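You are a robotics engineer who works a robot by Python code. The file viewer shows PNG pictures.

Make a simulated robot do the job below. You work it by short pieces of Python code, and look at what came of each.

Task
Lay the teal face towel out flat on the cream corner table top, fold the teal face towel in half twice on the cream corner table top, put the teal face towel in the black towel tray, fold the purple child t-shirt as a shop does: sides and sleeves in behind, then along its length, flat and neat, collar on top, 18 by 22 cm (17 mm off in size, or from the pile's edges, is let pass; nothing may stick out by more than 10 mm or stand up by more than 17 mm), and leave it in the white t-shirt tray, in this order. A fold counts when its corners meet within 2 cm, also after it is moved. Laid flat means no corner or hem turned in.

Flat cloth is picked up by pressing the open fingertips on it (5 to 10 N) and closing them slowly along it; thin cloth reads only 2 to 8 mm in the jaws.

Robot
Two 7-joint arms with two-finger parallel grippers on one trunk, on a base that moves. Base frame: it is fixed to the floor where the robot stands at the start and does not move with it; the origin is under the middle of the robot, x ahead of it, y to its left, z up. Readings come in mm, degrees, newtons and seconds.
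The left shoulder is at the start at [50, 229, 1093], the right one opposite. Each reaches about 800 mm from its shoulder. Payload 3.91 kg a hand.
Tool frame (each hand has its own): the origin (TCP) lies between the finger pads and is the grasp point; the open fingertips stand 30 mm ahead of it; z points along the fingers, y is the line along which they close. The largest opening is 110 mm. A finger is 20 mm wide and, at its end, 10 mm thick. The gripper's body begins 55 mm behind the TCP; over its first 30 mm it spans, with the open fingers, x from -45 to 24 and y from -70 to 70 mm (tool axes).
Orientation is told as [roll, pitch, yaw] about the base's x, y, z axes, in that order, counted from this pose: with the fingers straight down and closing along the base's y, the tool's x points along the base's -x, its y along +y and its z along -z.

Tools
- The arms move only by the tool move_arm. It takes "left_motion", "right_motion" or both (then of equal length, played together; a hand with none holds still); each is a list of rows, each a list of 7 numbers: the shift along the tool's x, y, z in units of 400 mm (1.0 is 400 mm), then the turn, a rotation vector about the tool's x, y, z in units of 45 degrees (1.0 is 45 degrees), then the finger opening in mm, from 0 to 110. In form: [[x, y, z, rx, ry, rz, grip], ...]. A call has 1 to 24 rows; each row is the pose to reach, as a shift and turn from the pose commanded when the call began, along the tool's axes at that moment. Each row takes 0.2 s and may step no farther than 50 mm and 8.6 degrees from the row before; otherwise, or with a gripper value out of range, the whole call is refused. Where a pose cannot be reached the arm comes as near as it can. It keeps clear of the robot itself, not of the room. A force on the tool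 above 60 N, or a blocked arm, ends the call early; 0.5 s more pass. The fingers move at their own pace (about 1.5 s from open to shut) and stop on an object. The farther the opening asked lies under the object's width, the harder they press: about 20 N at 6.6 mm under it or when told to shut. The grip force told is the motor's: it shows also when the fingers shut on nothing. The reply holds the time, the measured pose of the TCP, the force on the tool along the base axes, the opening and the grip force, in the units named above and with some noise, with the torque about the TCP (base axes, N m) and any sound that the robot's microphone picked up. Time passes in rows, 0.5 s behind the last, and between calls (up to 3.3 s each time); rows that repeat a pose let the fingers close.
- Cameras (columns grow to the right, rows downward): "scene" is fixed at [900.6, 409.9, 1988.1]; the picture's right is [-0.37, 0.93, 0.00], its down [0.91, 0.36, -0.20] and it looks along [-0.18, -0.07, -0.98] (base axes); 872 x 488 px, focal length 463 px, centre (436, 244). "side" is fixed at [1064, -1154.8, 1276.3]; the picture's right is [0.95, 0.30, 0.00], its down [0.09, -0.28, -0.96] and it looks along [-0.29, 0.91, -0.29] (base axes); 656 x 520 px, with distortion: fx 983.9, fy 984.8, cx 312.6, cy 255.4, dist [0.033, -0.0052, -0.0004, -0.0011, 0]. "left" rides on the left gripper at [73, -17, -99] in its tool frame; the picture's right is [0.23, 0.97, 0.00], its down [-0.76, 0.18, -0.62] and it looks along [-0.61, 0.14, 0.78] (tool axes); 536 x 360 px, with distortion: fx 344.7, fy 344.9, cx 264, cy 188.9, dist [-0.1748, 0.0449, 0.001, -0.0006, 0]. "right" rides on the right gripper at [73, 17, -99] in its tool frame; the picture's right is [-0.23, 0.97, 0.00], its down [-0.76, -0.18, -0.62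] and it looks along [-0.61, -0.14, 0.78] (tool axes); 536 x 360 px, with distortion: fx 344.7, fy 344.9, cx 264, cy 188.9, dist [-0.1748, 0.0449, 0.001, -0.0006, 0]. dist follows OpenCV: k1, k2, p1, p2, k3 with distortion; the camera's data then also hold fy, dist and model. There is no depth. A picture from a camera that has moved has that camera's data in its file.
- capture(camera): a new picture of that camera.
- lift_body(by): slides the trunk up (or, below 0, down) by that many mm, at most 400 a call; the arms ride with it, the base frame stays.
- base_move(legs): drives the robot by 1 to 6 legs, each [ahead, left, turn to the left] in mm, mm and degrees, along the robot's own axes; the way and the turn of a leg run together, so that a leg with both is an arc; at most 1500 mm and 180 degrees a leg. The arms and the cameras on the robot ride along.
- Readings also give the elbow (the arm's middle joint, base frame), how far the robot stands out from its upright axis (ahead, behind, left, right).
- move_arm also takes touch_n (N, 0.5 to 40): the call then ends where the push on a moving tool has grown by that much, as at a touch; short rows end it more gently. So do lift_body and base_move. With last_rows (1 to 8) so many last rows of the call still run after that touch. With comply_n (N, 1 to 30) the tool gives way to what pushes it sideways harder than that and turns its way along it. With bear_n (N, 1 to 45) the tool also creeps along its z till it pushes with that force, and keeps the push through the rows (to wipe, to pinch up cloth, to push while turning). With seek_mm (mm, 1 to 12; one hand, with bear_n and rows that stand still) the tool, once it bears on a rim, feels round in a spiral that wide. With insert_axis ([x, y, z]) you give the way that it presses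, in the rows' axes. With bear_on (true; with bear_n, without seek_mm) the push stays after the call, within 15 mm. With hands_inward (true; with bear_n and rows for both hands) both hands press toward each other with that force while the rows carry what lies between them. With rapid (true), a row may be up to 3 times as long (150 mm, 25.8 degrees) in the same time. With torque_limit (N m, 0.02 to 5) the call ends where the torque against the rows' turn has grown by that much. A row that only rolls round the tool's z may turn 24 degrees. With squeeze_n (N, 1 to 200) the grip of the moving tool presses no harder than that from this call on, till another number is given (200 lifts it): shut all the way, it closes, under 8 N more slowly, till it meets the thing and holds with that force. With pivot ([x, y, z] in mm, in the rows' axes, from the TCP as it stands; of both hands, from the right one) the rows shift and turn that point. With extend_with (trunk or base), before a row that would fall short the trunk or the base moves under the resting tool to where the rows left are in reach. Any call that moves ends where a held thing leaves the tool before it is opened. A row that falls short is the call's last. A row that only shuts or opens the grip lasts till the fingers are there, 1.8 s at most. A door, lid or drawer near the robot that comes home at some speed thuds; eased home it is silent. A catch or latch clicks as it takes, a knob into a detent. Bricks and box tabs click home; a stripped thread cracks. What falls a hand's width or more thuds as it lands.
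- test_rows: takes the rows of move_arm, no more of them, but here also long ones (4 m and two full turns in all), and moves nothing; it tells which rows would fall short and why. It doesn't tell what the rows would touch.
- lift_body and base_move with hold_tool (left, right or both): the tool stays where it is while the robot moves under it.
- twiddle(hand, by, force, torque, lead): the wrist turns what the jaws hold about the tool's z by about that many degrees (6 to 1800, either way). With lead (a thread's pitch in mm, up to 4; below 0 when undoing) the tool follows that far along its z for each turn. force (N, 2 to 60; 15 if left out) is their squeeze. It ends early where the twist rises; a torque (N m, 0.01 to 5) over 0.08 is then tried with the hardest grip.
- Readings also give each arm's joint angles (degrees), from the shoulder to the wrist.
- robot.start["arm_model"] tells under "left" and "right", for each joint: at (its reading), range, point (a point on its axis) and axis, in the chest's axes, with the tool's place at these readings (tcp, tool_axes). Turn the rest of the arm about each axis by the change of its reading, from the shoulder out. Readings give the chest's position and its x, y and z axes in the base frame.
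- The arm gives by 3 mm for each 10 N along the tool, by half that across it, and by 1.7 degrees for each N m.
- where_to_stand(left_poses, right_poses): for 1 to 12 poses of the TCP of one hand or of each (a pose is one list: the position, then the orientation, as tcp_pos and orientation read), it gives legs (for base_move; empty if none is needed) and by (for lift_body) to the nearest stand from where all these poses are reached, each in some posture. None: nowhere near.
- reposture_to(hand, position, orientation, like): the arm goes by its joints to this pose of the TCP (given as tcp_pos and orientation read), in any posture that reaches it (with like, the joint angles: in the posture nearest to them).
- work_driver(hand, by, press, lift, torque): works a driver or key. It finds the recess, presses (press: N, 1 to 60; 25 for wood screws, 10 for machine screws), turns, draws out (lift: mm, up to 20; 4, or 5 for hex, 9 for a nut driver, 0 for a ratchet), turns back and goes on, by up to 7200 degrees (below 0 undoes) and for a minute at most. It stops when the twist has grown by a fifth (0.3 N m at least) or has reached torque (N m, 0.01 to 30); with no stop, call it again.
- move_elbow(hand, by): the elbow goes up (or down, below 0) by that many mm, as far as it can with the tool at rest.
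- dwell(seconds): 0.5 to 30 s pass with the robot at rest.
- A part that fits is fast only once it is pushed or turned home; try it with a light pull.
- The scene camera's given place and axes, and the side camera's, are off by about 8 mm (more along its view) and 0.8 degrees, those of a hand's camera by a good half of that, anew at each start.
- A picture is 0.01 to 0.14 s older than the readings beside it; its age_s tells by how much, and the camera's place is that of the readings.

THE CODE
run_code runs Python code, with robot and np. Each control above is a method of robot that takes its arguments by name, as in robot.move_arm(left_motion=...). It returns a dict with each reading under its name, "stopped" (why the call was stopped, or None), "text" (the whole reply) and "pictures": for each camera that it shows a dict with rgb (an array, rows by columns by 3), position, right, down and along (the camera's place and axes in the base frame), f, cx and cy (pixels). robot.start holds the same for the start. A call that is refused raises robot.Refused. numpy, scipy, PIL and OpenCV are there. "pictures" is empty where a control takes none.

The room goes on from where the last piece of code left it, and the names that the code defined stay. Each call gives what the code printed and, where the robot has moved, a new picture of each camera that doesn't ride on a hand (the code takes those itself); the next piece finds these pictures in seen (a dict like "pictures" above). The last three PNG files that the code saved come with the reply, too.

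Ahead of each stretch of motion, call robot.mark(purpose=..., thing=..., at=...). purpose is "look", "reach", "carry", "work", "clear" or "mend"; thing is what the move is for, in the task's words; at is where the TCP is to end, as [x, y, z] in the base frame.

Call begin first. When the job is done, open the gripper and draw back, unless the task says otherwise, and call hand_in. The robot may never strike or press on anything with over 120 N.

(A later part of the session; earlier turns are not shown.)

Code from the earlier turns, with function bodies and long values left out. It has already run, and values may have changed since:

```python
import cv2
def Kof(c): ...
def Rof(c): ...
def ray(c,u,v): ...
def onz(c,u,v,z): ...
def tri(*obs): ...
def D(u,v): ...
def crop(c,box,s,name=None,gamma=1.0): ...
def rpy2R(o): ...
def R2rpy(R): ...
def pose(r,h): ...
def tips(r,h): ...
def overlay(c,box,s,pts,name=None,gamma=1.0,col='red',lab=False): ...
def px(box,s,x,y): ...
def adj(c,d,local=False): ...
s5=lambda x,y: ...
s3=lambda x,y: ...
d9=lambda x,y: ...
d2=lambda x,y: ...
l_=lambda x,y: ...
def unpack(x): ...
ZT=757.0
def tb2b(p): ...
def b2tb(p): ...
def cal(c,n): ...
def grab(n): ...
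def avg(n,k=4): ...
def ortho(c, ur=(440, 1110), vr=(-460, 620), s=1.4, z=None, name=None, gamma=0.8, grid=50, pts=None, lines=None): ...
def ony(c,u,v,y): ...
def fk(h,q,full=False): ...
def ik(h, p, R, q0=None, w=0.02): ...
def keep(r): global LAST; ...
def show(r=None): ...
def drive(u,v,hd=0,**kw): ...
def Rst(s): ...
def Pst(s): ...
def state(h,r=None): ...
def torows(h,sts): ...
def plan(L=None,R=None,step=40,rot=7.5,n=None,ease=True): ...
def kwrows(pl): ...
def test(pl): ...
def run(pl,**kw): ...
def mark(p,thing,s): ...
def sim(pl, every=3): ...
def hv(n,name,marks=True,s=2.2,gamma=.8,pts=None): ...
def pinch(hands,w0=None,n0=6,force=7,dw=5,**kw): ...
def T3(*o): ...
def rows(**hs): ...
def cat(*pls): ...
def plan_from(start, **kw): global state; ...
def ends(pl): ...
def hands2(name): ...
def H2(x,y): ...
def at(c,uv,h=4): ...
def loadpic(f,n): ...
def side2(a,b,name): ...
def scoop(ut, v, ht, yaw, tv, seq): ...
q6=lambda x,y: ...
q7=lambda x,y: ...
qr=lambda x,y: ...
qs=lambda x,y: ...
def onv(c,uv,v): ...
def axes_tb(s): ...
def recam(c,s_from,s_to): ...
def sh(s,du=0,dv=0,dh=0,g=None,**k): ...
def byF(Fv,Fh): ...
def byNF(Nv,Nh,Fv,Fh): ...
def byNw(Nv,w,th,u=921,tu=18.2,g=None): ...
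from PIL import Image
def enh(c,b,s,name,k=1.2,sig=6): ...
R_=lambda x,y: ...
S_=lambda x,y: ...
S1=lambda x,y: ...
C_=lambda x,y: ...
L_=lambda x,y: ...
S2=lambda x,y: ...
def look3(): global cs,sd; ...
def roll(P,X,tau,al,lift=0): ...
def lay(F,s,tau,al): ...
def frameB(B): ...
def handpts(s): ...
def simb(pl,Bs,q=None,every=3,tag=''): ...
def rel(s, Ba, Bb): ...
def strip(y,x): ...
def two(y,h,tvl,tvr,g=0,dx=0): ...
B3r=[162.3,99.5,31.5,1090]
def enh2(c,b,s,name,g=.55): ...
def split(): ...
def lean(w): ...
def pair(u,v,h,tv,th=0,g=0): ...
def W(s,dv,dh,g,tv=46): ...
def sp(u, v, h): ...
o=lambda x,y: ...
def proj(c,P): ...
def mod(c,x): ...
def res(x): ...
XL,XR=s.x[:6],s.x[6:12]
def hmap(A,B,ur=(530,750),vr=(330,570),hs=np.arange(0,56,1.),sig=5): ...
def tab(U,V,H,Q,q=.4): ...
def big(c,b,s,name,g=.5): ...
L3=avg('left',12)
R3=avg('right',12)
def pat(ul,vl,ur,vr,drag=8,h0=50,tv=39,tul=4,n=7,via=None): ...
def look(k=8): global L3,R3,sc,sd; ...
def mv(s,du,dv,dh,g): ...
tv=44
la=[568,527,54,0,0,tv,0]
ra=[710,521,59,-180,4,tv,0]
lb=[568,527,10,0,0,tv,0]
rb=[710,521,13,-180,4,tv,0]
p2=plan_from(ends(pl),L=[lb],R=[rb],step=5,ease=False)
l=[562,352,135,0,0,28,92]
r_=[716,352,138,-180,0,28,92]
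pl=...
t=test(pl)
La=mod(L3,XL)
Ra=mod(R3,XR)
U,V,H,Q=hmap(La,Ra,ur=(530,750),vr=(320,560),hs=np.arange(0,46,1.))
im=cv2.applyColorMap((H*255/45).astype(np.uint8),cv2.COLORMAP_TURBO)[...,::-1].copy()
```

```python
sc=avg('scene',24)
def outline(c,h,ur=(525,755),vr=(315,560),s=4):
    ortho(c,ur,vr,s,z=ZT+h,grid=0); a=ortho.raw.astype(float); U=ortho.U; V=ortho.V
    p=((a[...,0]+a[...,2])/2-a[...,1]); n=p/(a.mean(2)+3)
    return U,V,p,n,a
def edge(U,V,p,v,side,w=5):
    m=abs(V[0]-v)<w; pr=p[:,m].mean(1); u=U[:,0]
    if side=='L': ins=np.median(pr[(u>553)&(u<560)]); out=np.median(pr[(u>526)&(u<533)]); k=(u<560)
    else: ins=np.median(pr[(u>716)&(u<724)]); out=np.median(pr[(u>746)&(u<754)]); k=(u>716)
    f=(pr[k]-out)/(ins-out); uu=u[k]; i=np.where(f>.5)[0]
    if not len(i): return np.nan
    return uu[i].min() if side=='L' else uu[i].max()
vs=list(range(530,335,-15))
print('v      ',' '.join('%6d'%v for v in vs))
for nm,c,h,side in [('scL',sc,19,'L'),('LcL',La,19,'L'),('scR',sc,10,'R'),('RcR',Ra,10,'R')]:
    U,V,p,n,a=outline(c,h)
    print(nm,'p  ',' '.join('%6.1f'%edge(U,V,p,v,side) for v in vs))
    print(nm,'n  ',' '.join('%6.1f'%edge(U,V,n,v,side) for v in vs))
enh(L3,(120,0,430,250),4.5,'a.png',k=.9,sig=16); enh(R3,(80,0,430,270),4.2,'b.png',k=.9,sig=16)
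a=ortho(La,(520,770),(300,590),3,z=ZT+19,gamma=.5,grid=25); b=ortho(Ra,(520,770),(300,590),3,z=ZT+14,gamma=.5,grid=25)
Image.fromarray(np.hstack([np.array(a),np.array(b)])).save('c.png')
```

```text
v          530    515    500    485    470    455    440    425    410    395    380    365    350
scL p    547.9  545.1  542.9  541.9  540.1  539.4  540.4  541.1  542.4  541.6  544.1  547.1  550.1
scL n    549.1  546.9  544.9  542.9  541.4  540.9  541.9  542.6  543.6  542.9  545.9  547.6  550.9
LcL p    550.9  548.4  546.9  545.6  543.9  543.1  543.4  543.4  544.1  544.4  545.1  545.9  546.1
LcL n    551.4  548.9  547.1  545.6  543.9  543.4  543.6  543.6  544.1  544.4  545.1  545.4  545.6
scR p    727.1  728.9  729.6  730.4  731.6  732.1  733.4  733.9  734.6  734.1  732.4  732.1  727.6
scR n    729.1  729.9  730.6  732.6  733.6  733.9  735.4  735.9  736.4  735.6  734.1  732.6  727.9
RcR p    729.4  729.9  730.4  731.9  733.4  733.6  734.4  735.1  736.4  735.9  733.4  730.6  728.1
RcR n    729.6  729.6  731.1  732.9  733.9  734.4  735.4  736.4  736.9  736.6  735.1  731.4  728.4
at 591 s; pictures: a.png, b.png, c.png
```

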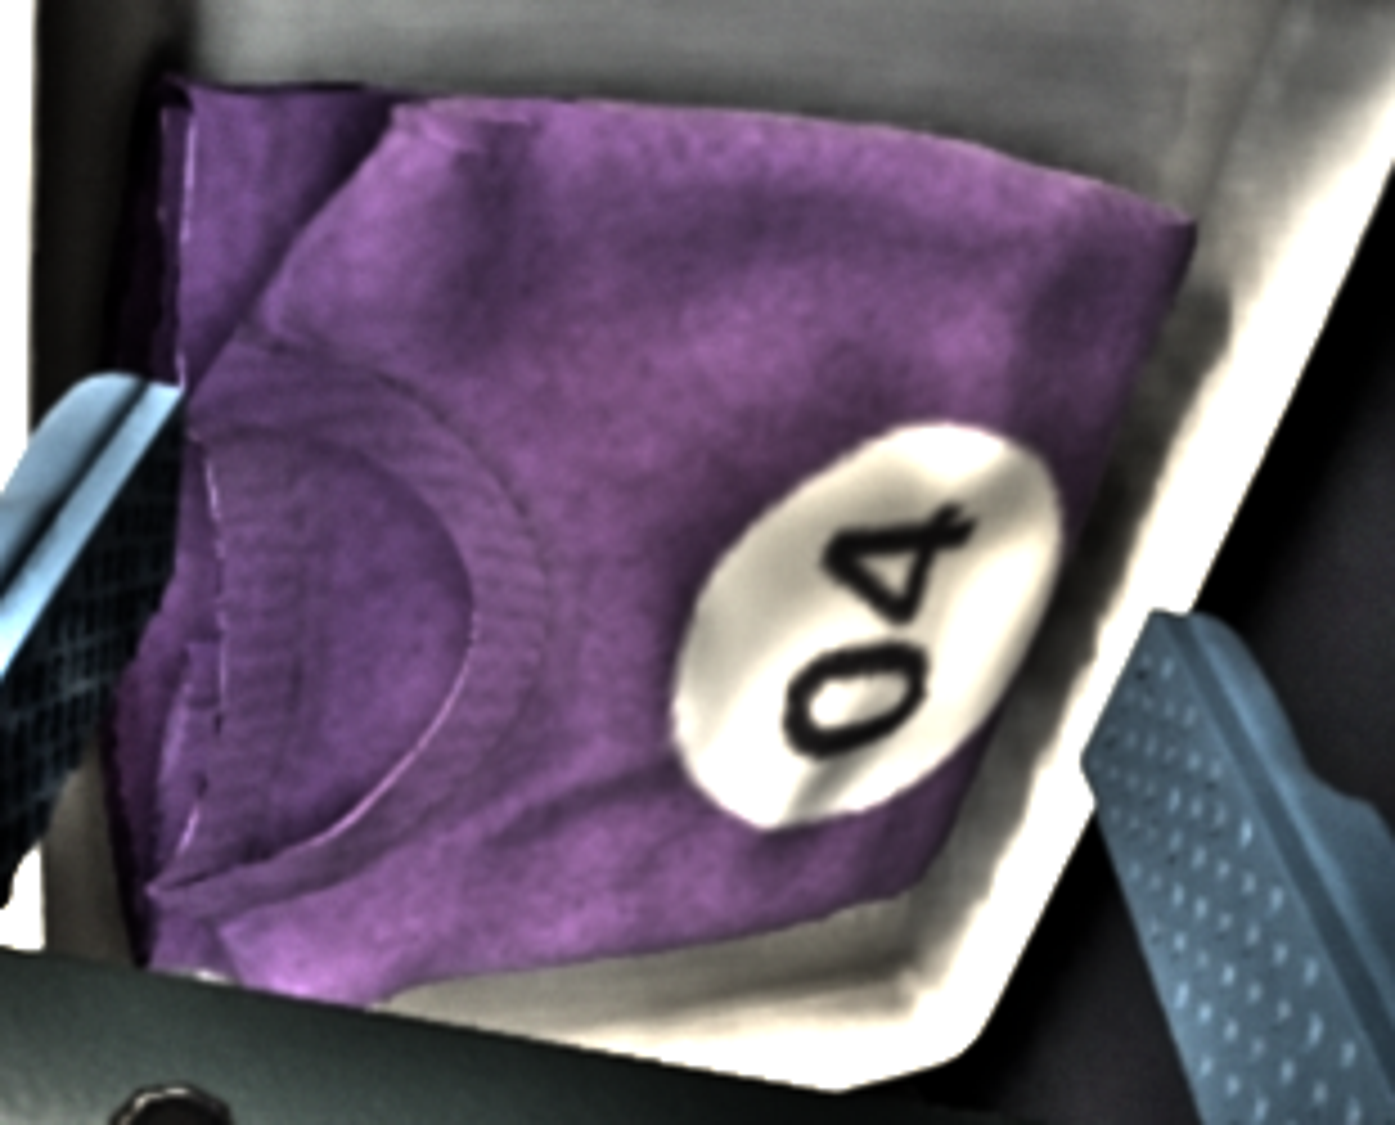

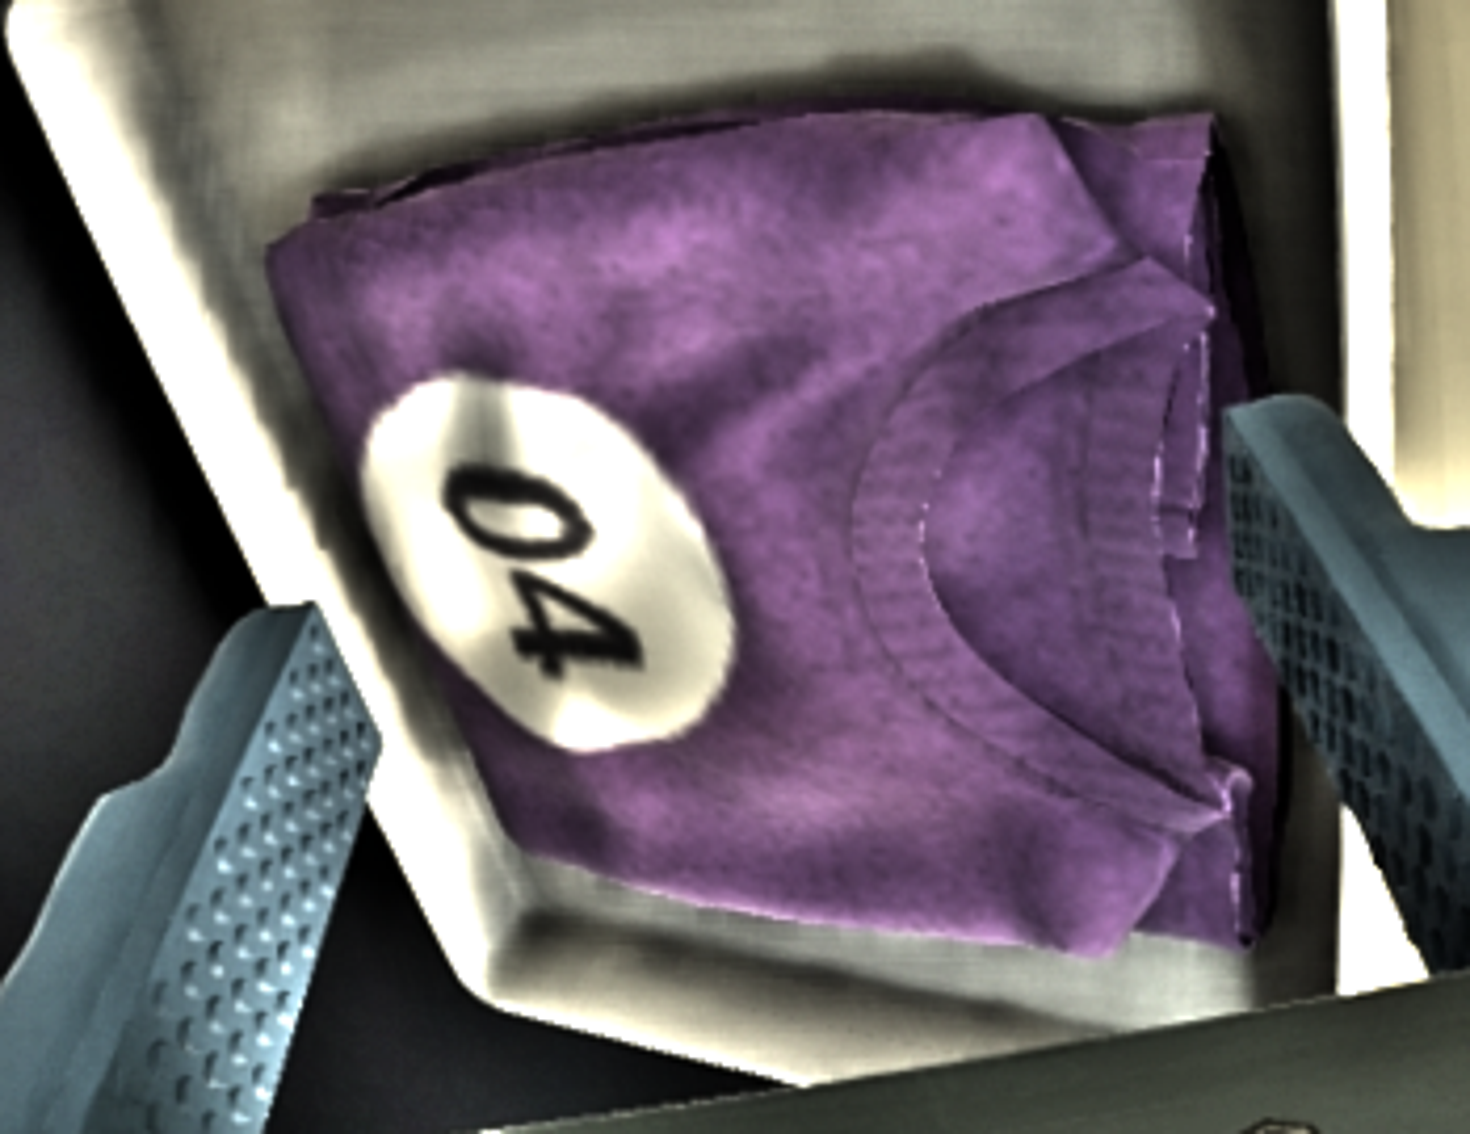

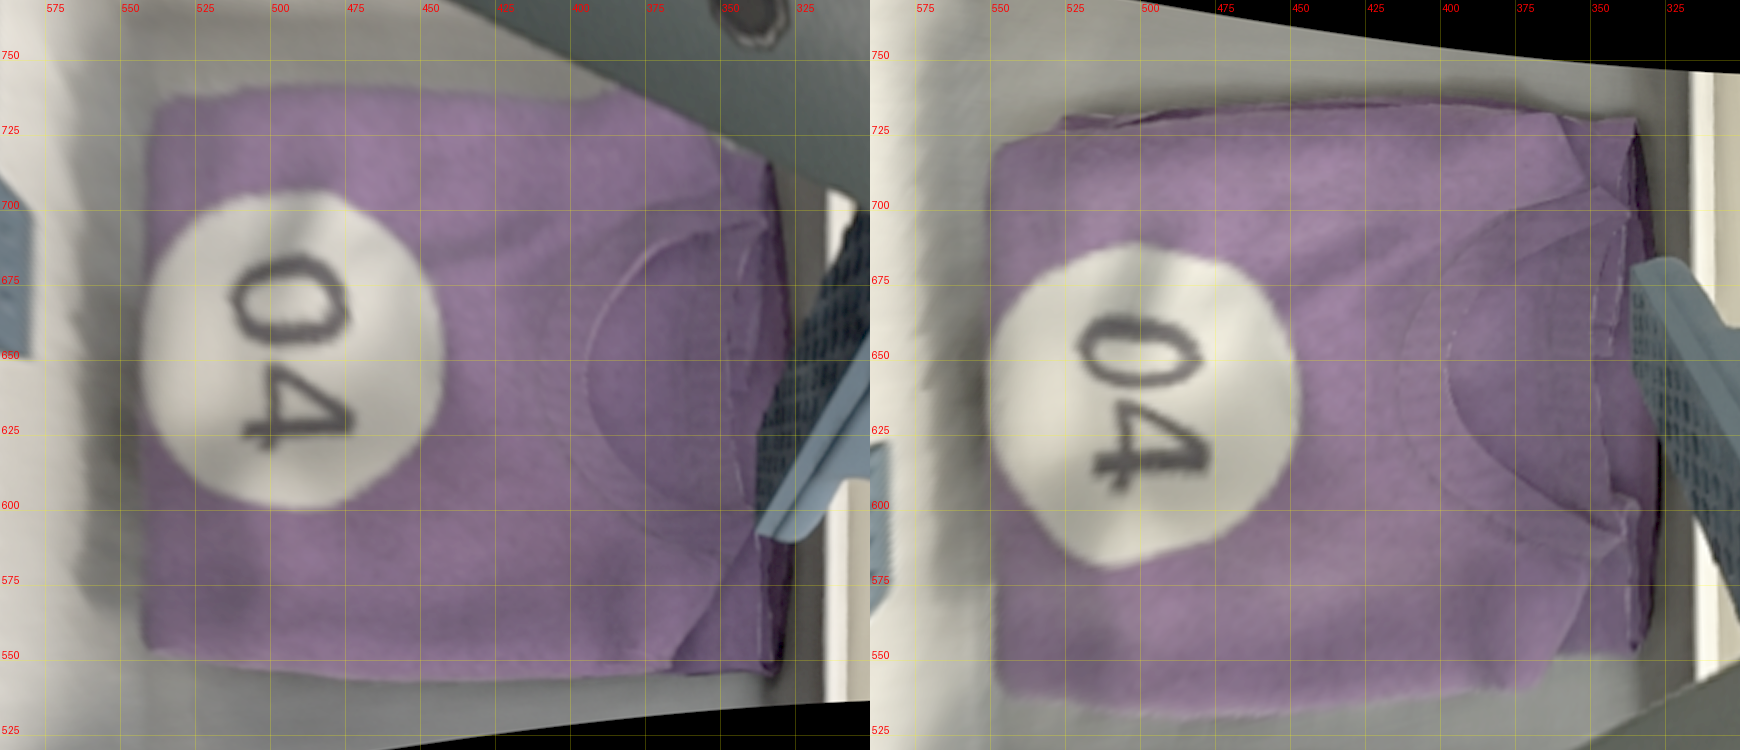

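```python
def Ls(u,v,h,g=0): return [u,v,h,0,-8,33,g]
def Rs(u,v,h,g=0): return [u,v,h,-180,0,27,g]
pl=plan(L=[[535,415,100,0,-6,32,0],Ls(524,440,55),Ls(524,443,11.5)],R=[[741,400,103,-180,0,27,0],Rs(750,420,58),Rs(750,422,14.5)],step=14)
p2=plan_from(ends(pl),L=[Ls(542,443,11.5)],R=[Rs(733,422,14.5)],step=4)
t=test(cat(pl,p2)); simb(cat(pl,p2),B3r,None,every=3); print(t['text'][:300]); print(pl['left'][:,[0,1,2,6]].round(0))
for s in (Ls(524,443,11.5),Rs(750,422,14.5)):
    A=axes_tb(s); print([ (np.array(s[:3])+A@np.array(p)).round(0) for p in [(24,70,-80),(24,-70,-80),(-45,70,-80),(-45,-70,-80),(95,0,-120)]])
```

```text
20 rows; every row is in reach
 0 gap 56  l q[  98    1 -100   84   82 -102   49] e0 elb[354 471 373] r q[ 93  28 -95  74 -80  60  75] e0 elb[633 -33 345]
 3 gap 78  l q[  97    4 -104   85   81 -103   47] e0 elb[346 486 367] r q[ 91  22 -95  63 -79  60  70] e0 elb[627   2 334]
 6 gap 85  l q[  95    7 -107   86   79 -102   46] e0 elb[339 498 355] r q[ 88  16 -94  53 -78  60  65] e0 elb[617  35 318]
 9 gap 90  l q[  92    8 -110   85   76 -100   46] e0 elb[336 504 338] r q[ 84  10 -94  43 -77  58  60] e0 elb[605  60 298]
 12 gap 87  l q[  88    7 -112   82   74  -97   46] e0 elb[338 500 316] r q[ 80   8 -94  38 -77  55  56] e0 elb[596  71 276]
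 15 gap 80  l q[  87    6 -113   80   73  -96   45] e0 elb[341 495 311] r q[ 79   8 -94  40 -78  54  58] e0 elb[597  68 274]
 18 gap 66  l q[  87    5 -113   77   73  -96   44] e0 elb[346 488 309] r q[ 80  10 -95  44 -79  53  61] e0 elb[601  61 275]
 19 gap 63  l q[  87    4 -112   76   73  -95   43] e0 elb[347 487 309] r q[ 80  10 -96  45 -79  53  62] e0 elb[601  60 276]
 min gap 56, left elbow v max 504, err 0
every row is in reach
[[558. 359. 133.  80.]
 [553. 371. 129.  58.]
 [548. 383. 123.  37.]
 [544. 394. 117.  19.]
 [539. 404. 110.   6.]
 [535. 414. 101.   0.]
 [532. 422.  92.   0.]
 [528. 430.  81.   0.]
 [526. 436.  70.   0.]
 [524. 440.  57.   0.]
 [524. 441.  44.   0.]
 [524. 442.  31.   0.]
 [524. 443.  18.   0.]
 [524. 443.  12.   0.]]
[array([513., 457., 119.]), array([508., 340.,  43.]), array([582., 460., 110.]), array([576., 343.,  34.]), array([446., 374., 124.])]
[array([774., 323.,  54.]), array([774., 448., 118.]), array([705., 323.,  54.]), array([705., 448., 118.]), array([845., 368., 121.])]
at 591 s; pictures: scene, side
```

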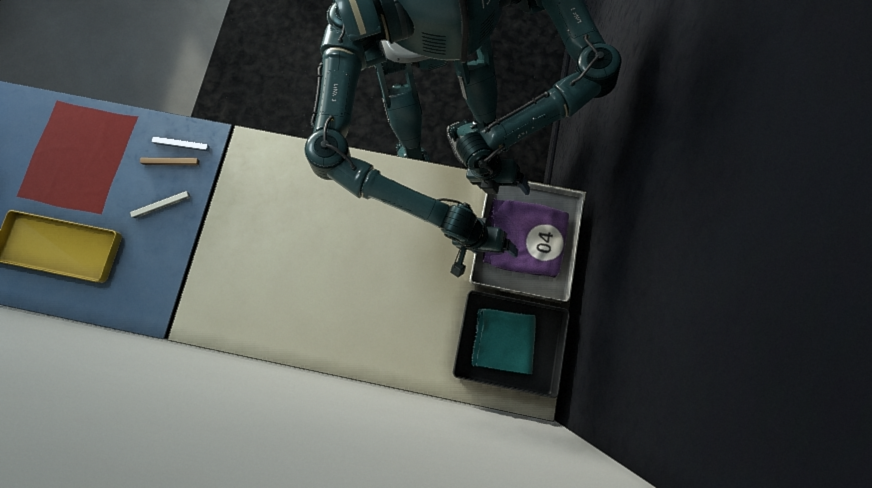

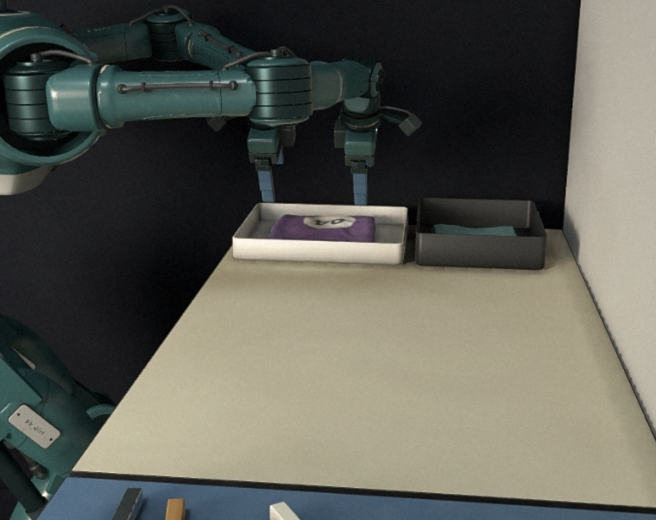

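```python
pl=plan(L=[[535,415,100,0,-6,32,0],Ls(524,440,55),Ls(524,443,12.5)],R=[[741,400,103,-180,0,27,0],Rs(750,420,58),Rs(750,422,15.5)],step=14)
mark('reach','purple child t-shirt',Ls(524,443,12.5))
r=run(pl); show()
if not r['stopped']:
    mark('work','purple child t-shirt',Ls(541,443,12.5))
    r=run(plan(L=[Ls(541,443,12.5)],R=[Rs(733,422,15.5)],step=4)); show()
look()
```

```text
t 594.1 stop: None base [142.7, 129.0, 41.8] chest [ 162.44   99.92 1091.2 ]
  left tip [524.09 443.84  13.41] rpy [33.2   7.5   2.12] w 0.0 gf 15.6 F [-0.8  -0.47  0.4 ] elb [ 342.  495. 1081.] q [  90.    6. -116.   82.   76.  -94.   47.]
  right tip [749.67 421.6   15.38] rpy [-26.6   -0.1  179.82] w 0.0 gf 15.2 F [0.64 1.31 0.5 ] elb [ 594.   73. 1031.] q [ 79.   7. -94.  37. -78.  55.  56.]
t 595.7 stop: None base [142.7, 129.0, 41.8] chest [ 162.44   99.92 1091.2 ]
  left tip [540.76 442.89  12.11] rpy [33.2   7.5   2.62] w 0.0 gf 15.4 F [-1.11 -0.51  0.2 ] elb [ 349.  484. 1076.] q [  89.    3. -115.   76.   76.  -94.   44.]
  right tip [733.32 422.1   15.97] rpy [-27.    -0.2  179.82] w 0.0 gf 15.2 F [1.17 1.41 0.3 ] elb [ 601.   60. 1033.] q [ 80.  10. -95.  45. -80.  53.  62.]
at 596 s; pictures: scene, side, b.png, a.png, c.png
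```

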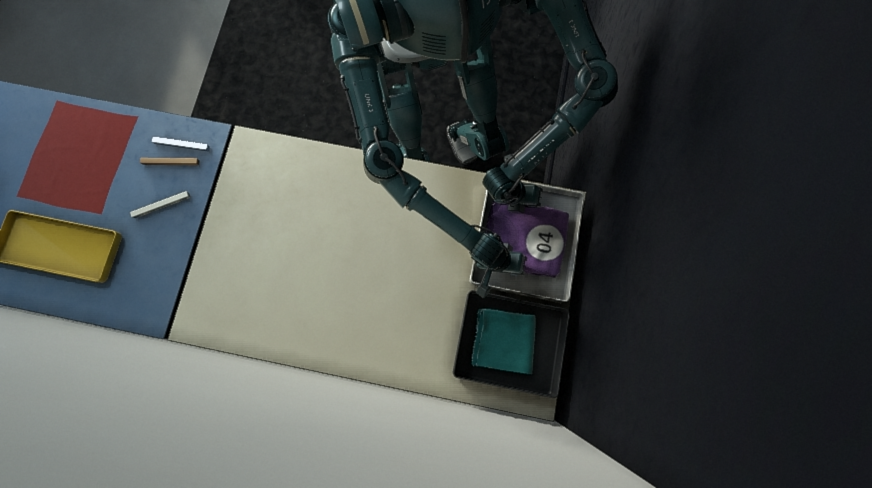

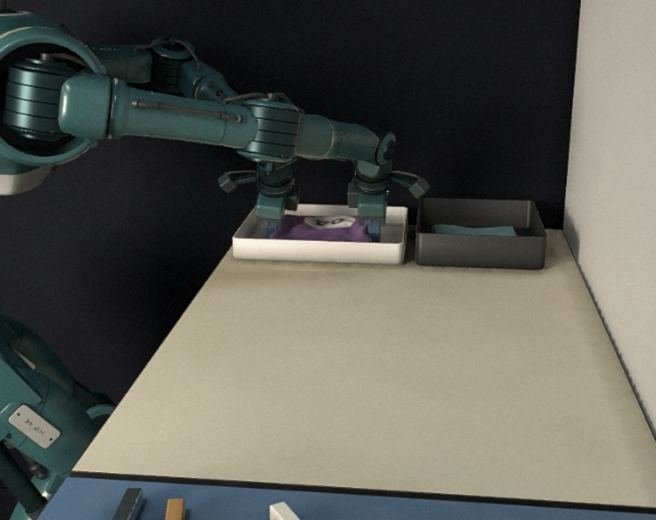

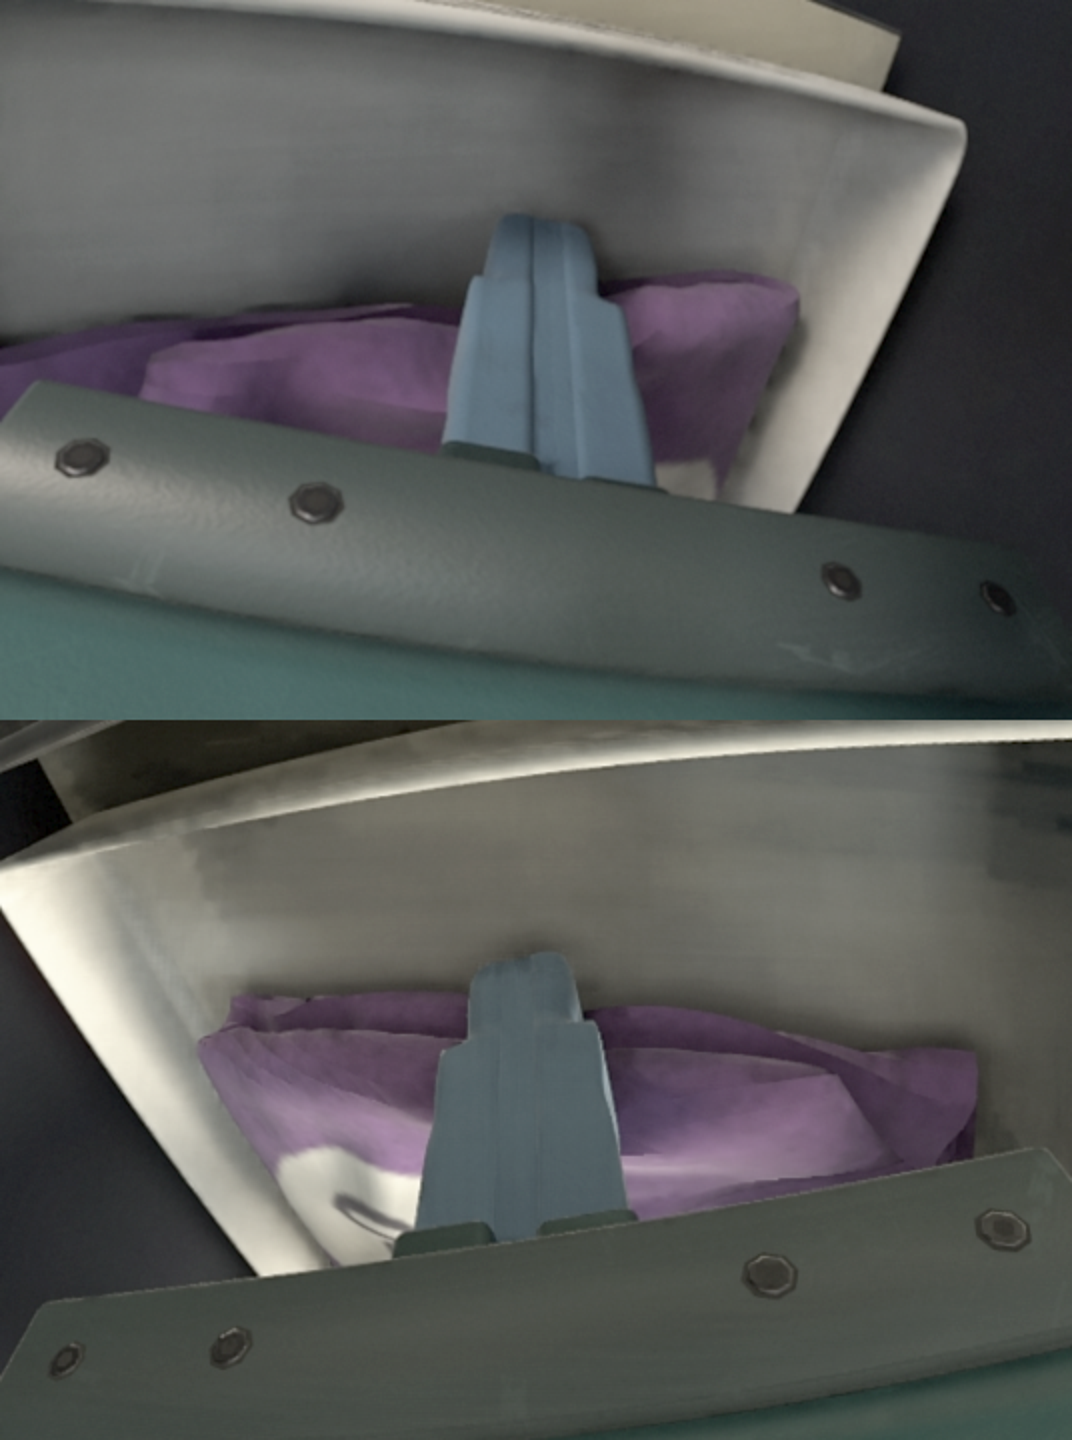

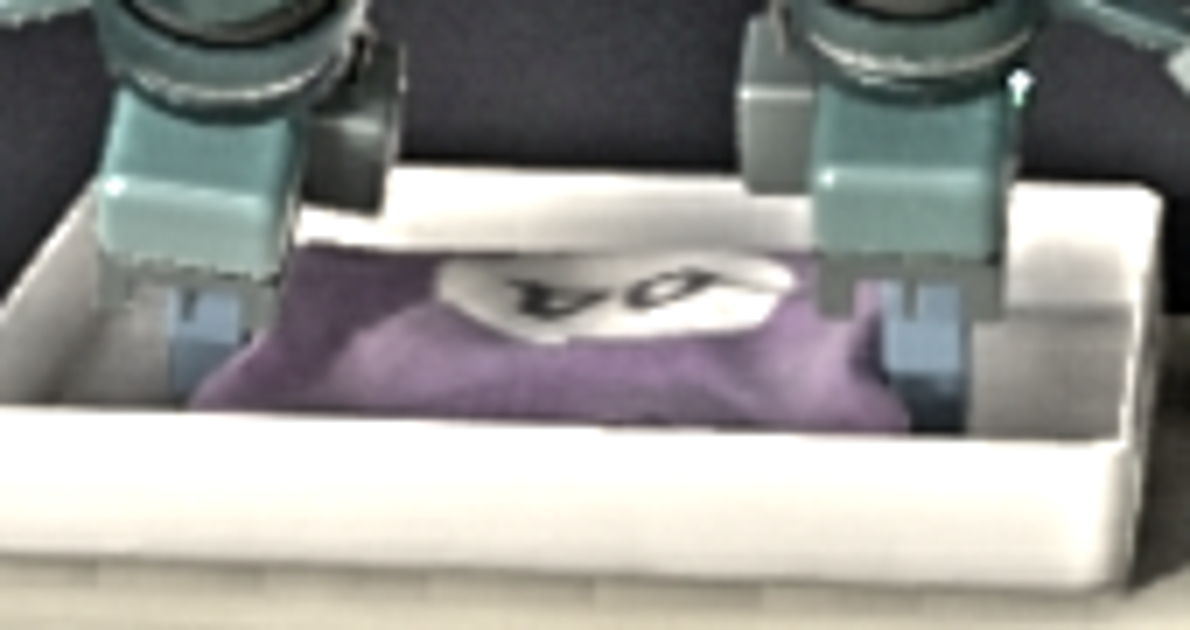

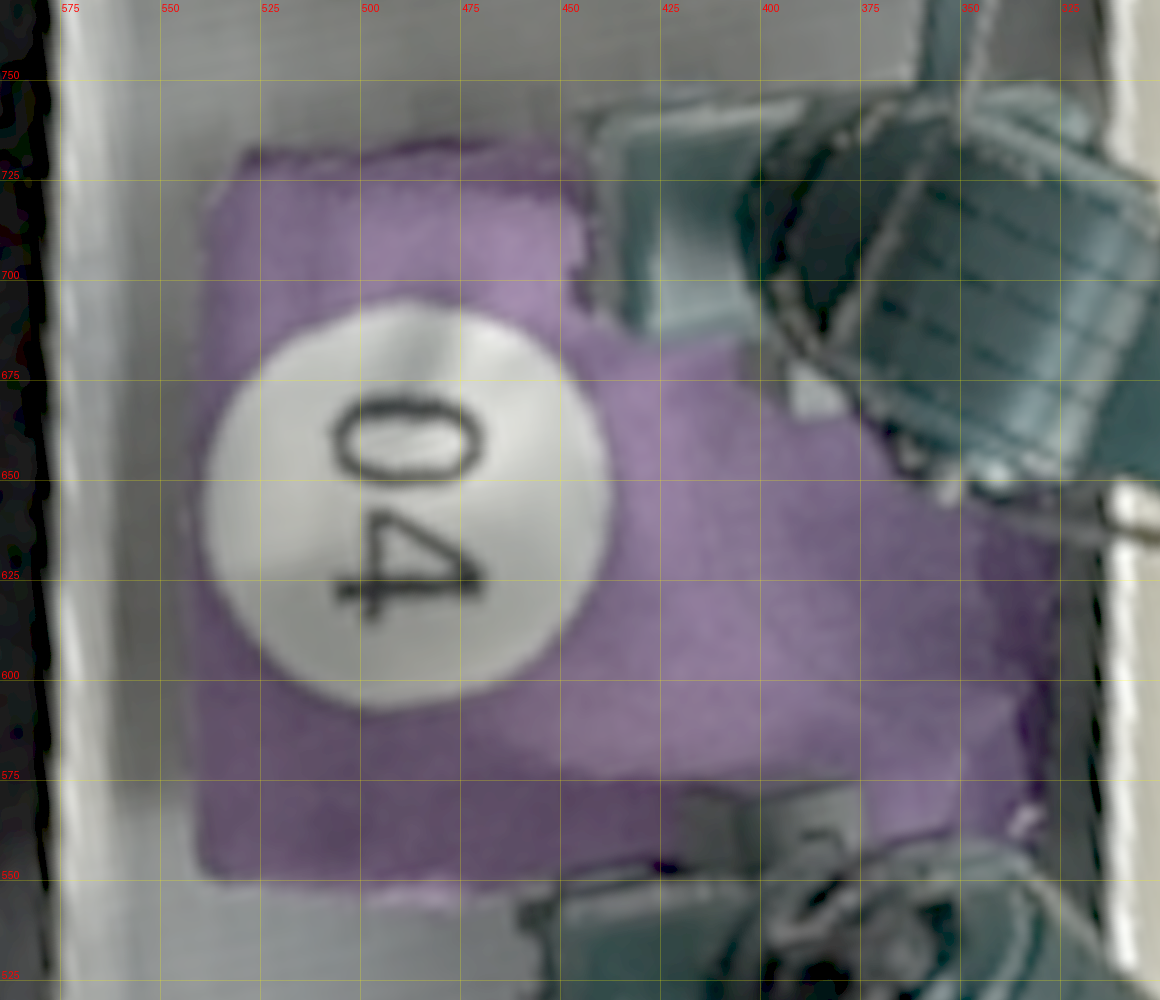

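```python
l=[560,345,140,0,0,28,96]; r_=[718,345,143,-180,0,28,96]
pl=plan(L=[Ls(530,443,14),Ls(527,438,50),[540,405,108,0,-5,31,35],l],R=[Rs(744,422,17),Rs(747,418,53),[737,392,111,-180,0,27,35],r_],step=16)
t=test(pl); simb(pl,B3r,None,every=0); assert 'every row' in t['text'],t['text']
mark('clear','purple child t-shirt',l)
r=run(pl); show(); look(20); sc=avg('scene',20)
La=mod(L3,XL); Ra=mod(R3,XR)
U,V,H,Q=hmap(La,Ra,ur=(530,750),vr=(320,560),hs=np.arange(0,46,1.)); tab(U,V,H,Q,.42)
im=cv2.applyColorMap((H*255/45).astype(np.uint8),cv2.COLORMAP_TURBO)[...,::-1].copy(); im[Q<.35]=0
Image.fromarray(im).resize((960,880),Image.NEAREST).save('d.png')
def widths():
    print('v      ',' '.join('%6d'%v for v in vs))
    for nm,c,h,side in [('scL',sc,23,'L'),('LcL',La,23,'L'),('scR',sc,10,'R'),('RcR',Ra,10,'R')]:
        U,V,p,n,a=outline(c,h)
        print(nm,'n  ',' '.join('%6.1f'%edge(U,V,n,v,side) for v in vs))
widths()
```

```text
13 rows; every row is in reach
 min gap 54, left elbow v max 497, err 0
t 598.9 stop: None base [142.7, 129.0, 41.8] chest [ 162.55  100.   1091.  ]
  left tip [561.01 344.87 139.41] rpy [28.   -0.    0.12] w 95.9 gf 0.0 F [-0.97 -0.33  0.3 ] elb [ 358.  457. 1146.] q [ 101.   -2. -103.   83.   85. -100.   51.]
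  right tip [717.27 344.44 142.19] rpy [ -28.3     0.4  -179.78] w 95.9 gf 0.1 F [0.73 1.8  0.5 ] elb [ 634.  -49. 1103.] q [ 93.  32. -94.  78. -81.  60.  76.]
   v 550 535 520 505 490 475 460 445 430 415 400 385 370 355 340
730    41  36   0  23  24  32  22  21  30  19  26  19  26  25   5
715    41  40  11  13  33  33  33  12  30  30  26  26  26  19   6
700    32  37  10  31  30  32  31  26  22  21  21  19  19  18   4
685    39  41  30  31  31  32  29  28  22  21  20  19   5  18   6
670    37  26  28  29  31  33  32  29  25  21  20  15  13   8   8
655    39  17  27  39   2  27  26  29  32  20  14  12  11   .   7
640    38  17  27  28  26  25  25  26  27  24  17   9   8  19   8
625    36  28  27  25  25  25  26  26  26  25  21  14   8   9  13
610    36  43  28  29  27  26  28  27  27  25  21  15  14  16  13
595    29  44  28  31  31  27  27  27  25  23  21  18  17  18  19
580    45  23  28  29  31  28  25  24  22  21  20  20  21  19  19
565    45  24  29  30  31  30  29  30  30  29  21  22  24  21   0
550    45  26  28  37  38  38  36  37  38  37  36  22  36   9  25
v          530    515    500    485    470    455    440    425    410    395    380    365    350
scL n    550.6  548.4  546.4  544.6  544.1  545.6  547.4  547.9  546.4  545.1  547.6  549.4  551.9
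LcL n    551.4  549.1  546.9  545.9  544.4  544.9  546.1  546.4  545.1  544.6  544.9  544.9  545.1
scR n    729.1  730.1  730.6  732.9  733.4  733.6  734.1  734.1  734.4  734.9  733.9  732.6  727.6
RcR n    729.6  729.6  731.1  732.9  733.6  733.9  734.6  734.4  735.1  735.9  734.6  730.9  728.4
at 599 s; pictures: scene, side, a.png, c.png, d.png
```

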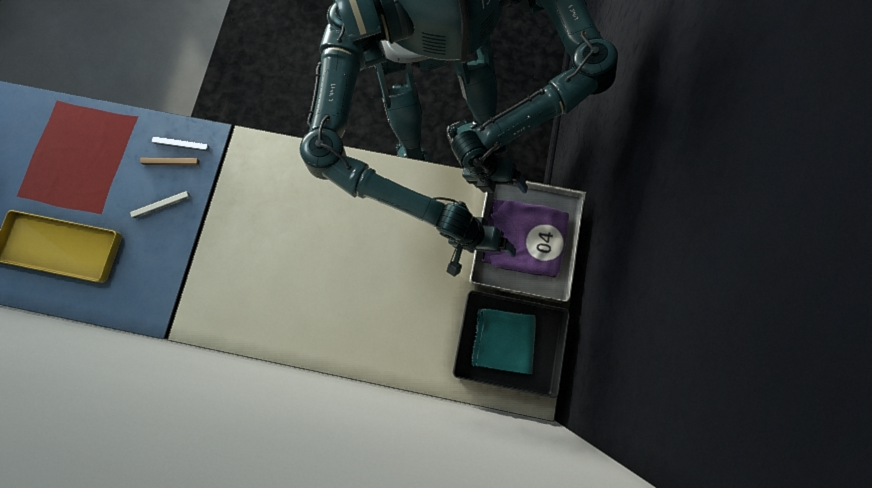

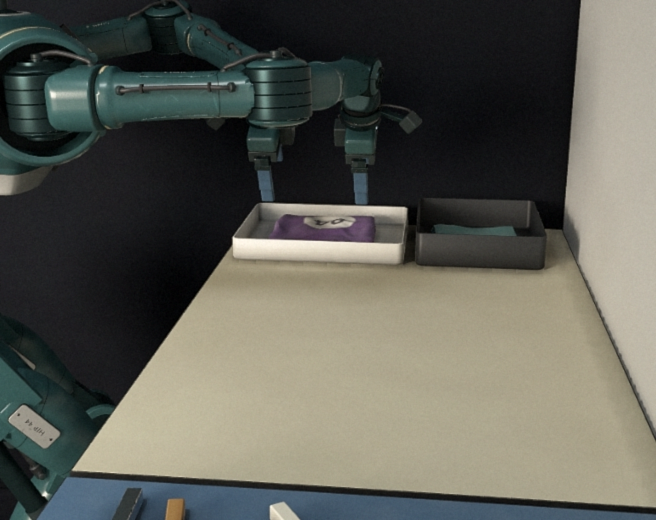

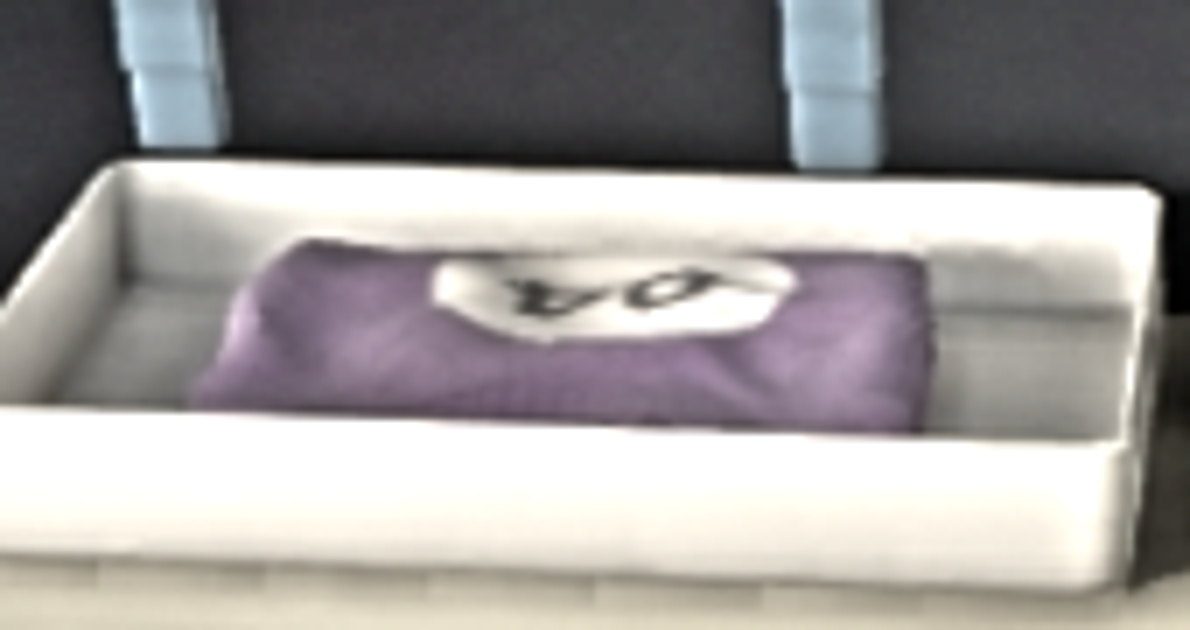

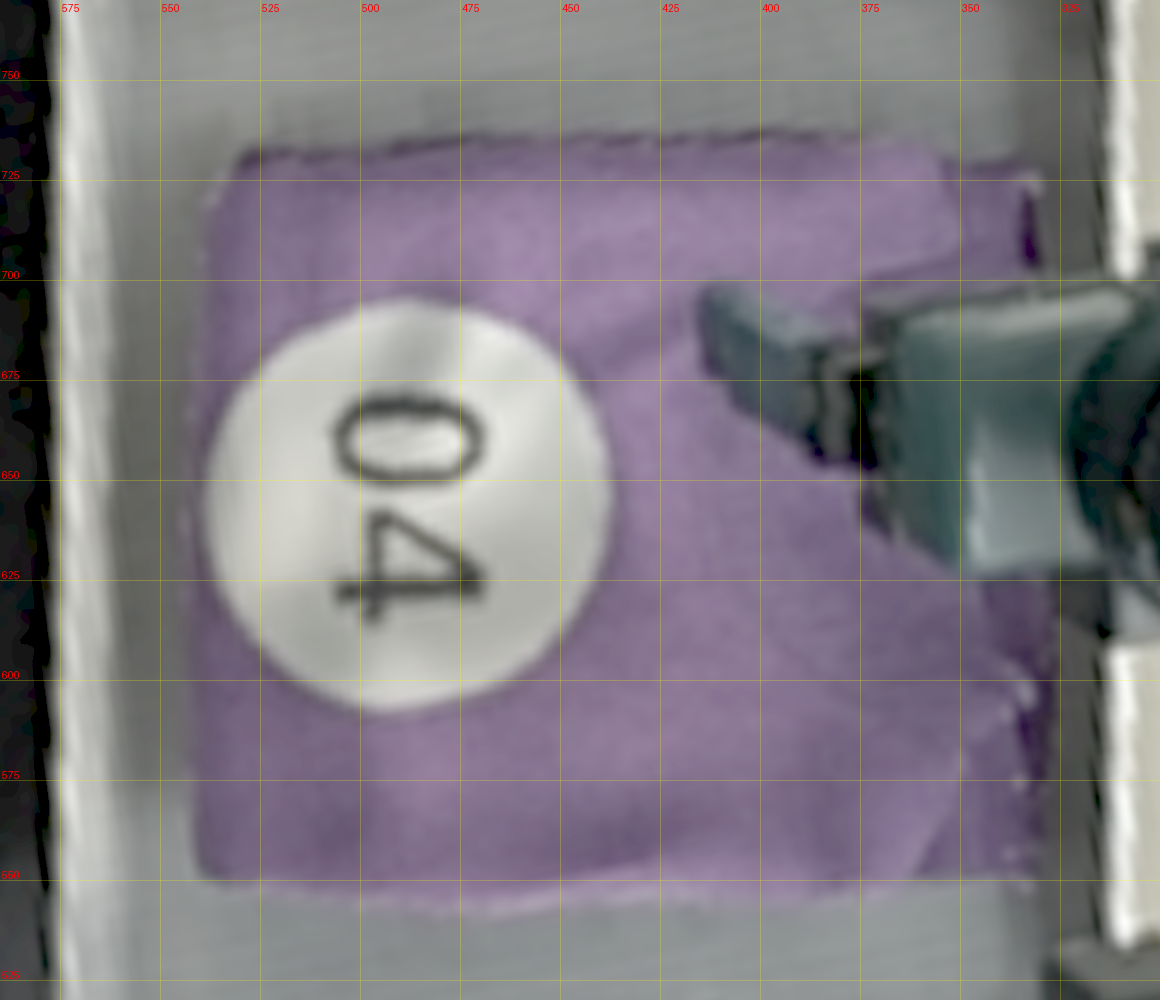

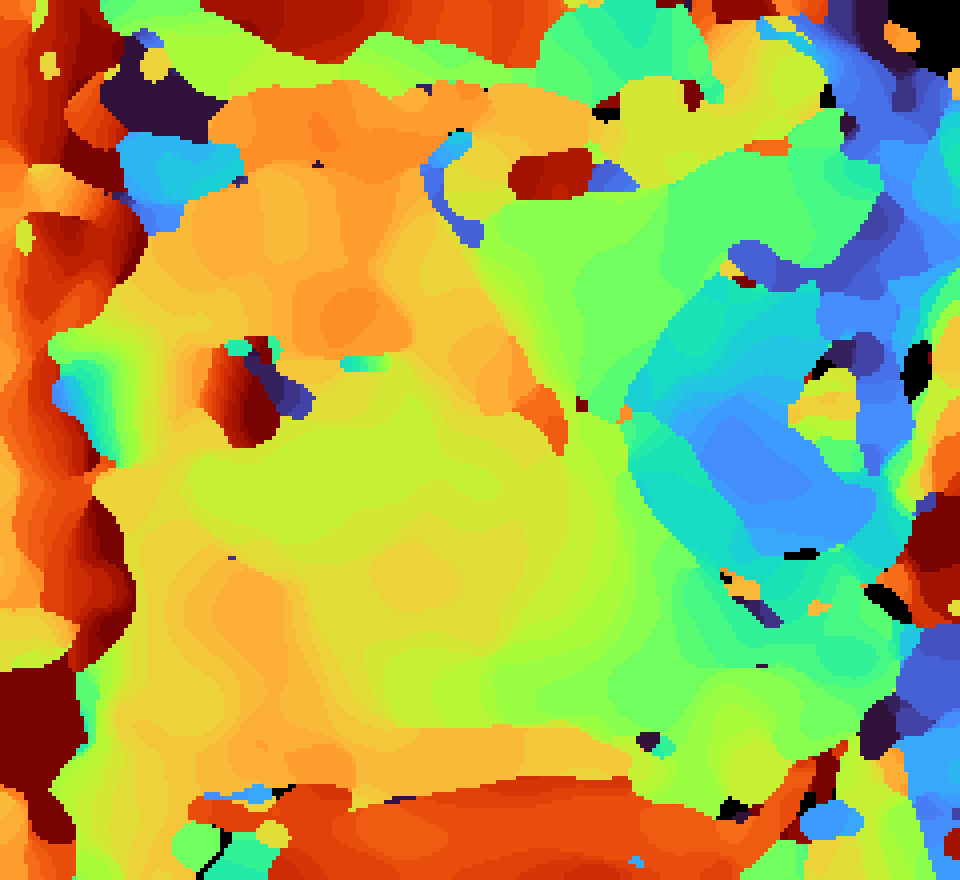

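```python
for l,r_ in [([500,265,215,0,0,20,100],[620,140,215,-170,0,15,100]),([480,280,220,0,0,25,100],[600,120,215,-165,0,15,100])]:
    pl=plan(L=[l],R=[r_],step=35)
    t=test(pl); print(t['text'][:200].replace('\n',' | ')); simb(pl,B3r,None,every=4)
```

```text
8 rows; every row is in reach
every row is in reach
 0 gap 50  l q[ 102   -1 -102   84   86 -101   52] e0 elb[358 458 391] r q[ 94  34 -94  82 -81  61  77] e0 elb[635 -62 350]
 4 gap 50  l q[ 105   -1  -95   91   93 -105   59] e0 elb[353 456 412] r q[103  51 -95 107 -80  73  80] e0 elb[ 619 -159  378]
 7 gap 53  l q[ 107   -1  -90   94   98 -106   63] e0 elb[352 451 425] r q[108  62 -93 119 -76  82  79] e0 elb[ 595 -213  384]
 min gap 48, left elbow v max 458, err 0
9 rows; every row is in reach
every row is in reach
 0 gap 50  l q[ 102   -1 -102   85   86 -101   52] e0 elb[358 458 391] r q[ 94  34 -94  82 -81  61  77] e0 elb[635 -62 350]
 4 gap 53  l q[ 106    0  -97   94   92 -106   59] e0 elb[351 460 415] r q[102  51 -95 108 -81  71  79] e0 elb[ 619 -159  375]
 8 gap 59  l q[ 109    0  -91   99   99 -109   66] e0 elb[346 456 435] r q[109  66 -92 124 -75  83  76] e0 elb[ 584 -233  379]
 min gap 50, left elbow v max 460, err 0
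at 599 s; pictures: scene, side
```

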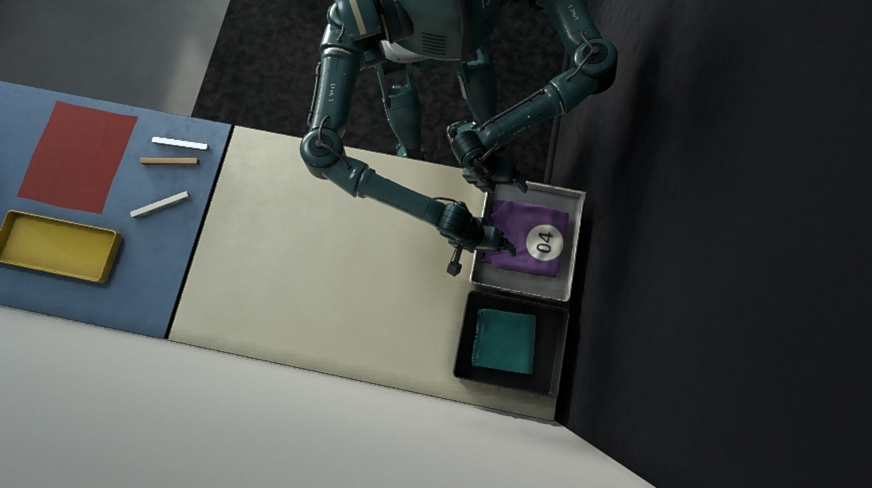

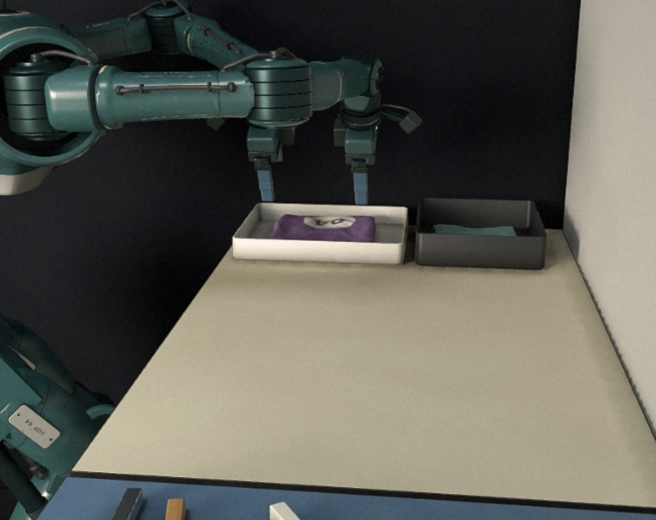

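```python
l,r_=[500,265,215,0,0,20,100],[630,160,215,-172,0,17,100]
pl=plan(L=[l],R=[r_],step=35)
t=test(pl); simb(pl,B3r,None,every=0); assert 'every row' in t['text']
mark('clear','purple child t-shirt',l)
r=run(pl); show()
sc=avg('scene',16); sd=avg('side',10)
ortho(sc,(470,1080),(270,600),2.2,z=ZT+15,name='a.png',gamma=.55,grid=50)
enh2(sd,(225,180,565,280),4,'b.png')
s0=robot.start['pictures']['scene']['rgb']
Image.fromarray(np.vstack([s0,sc['rgb']])).save('c.png')
```

```text
8 rows; every row is in reach
 min gap 49, left elbow v max 458, err 0
t 601.0 stop: None base [142.7, 129.0, 41.8] chest [ 162.55  100.   1091.4 ]
  left tip [498.79 265.19 215.23] rpy [20.1   0.1  -0.28] w 99.1 gf 0.0 F [-0.68 -0.38  0.3 ] elb [ 341.  443. 1217.] q [114.  -2. -97.  95. 105. -99.  61.]
  right tip [630.51 159.66 216.17] rpy [ -16.6     2.3  -172.58] w 99.1 gf 0.1 F [0.63 1.21 0.4 ] elb [ 601. -200. 1145.] q [108.  59. -94. 116. -76.  80.  80.]
at 601 s; pictures: scene, side, a.png, b.png, c.png
```

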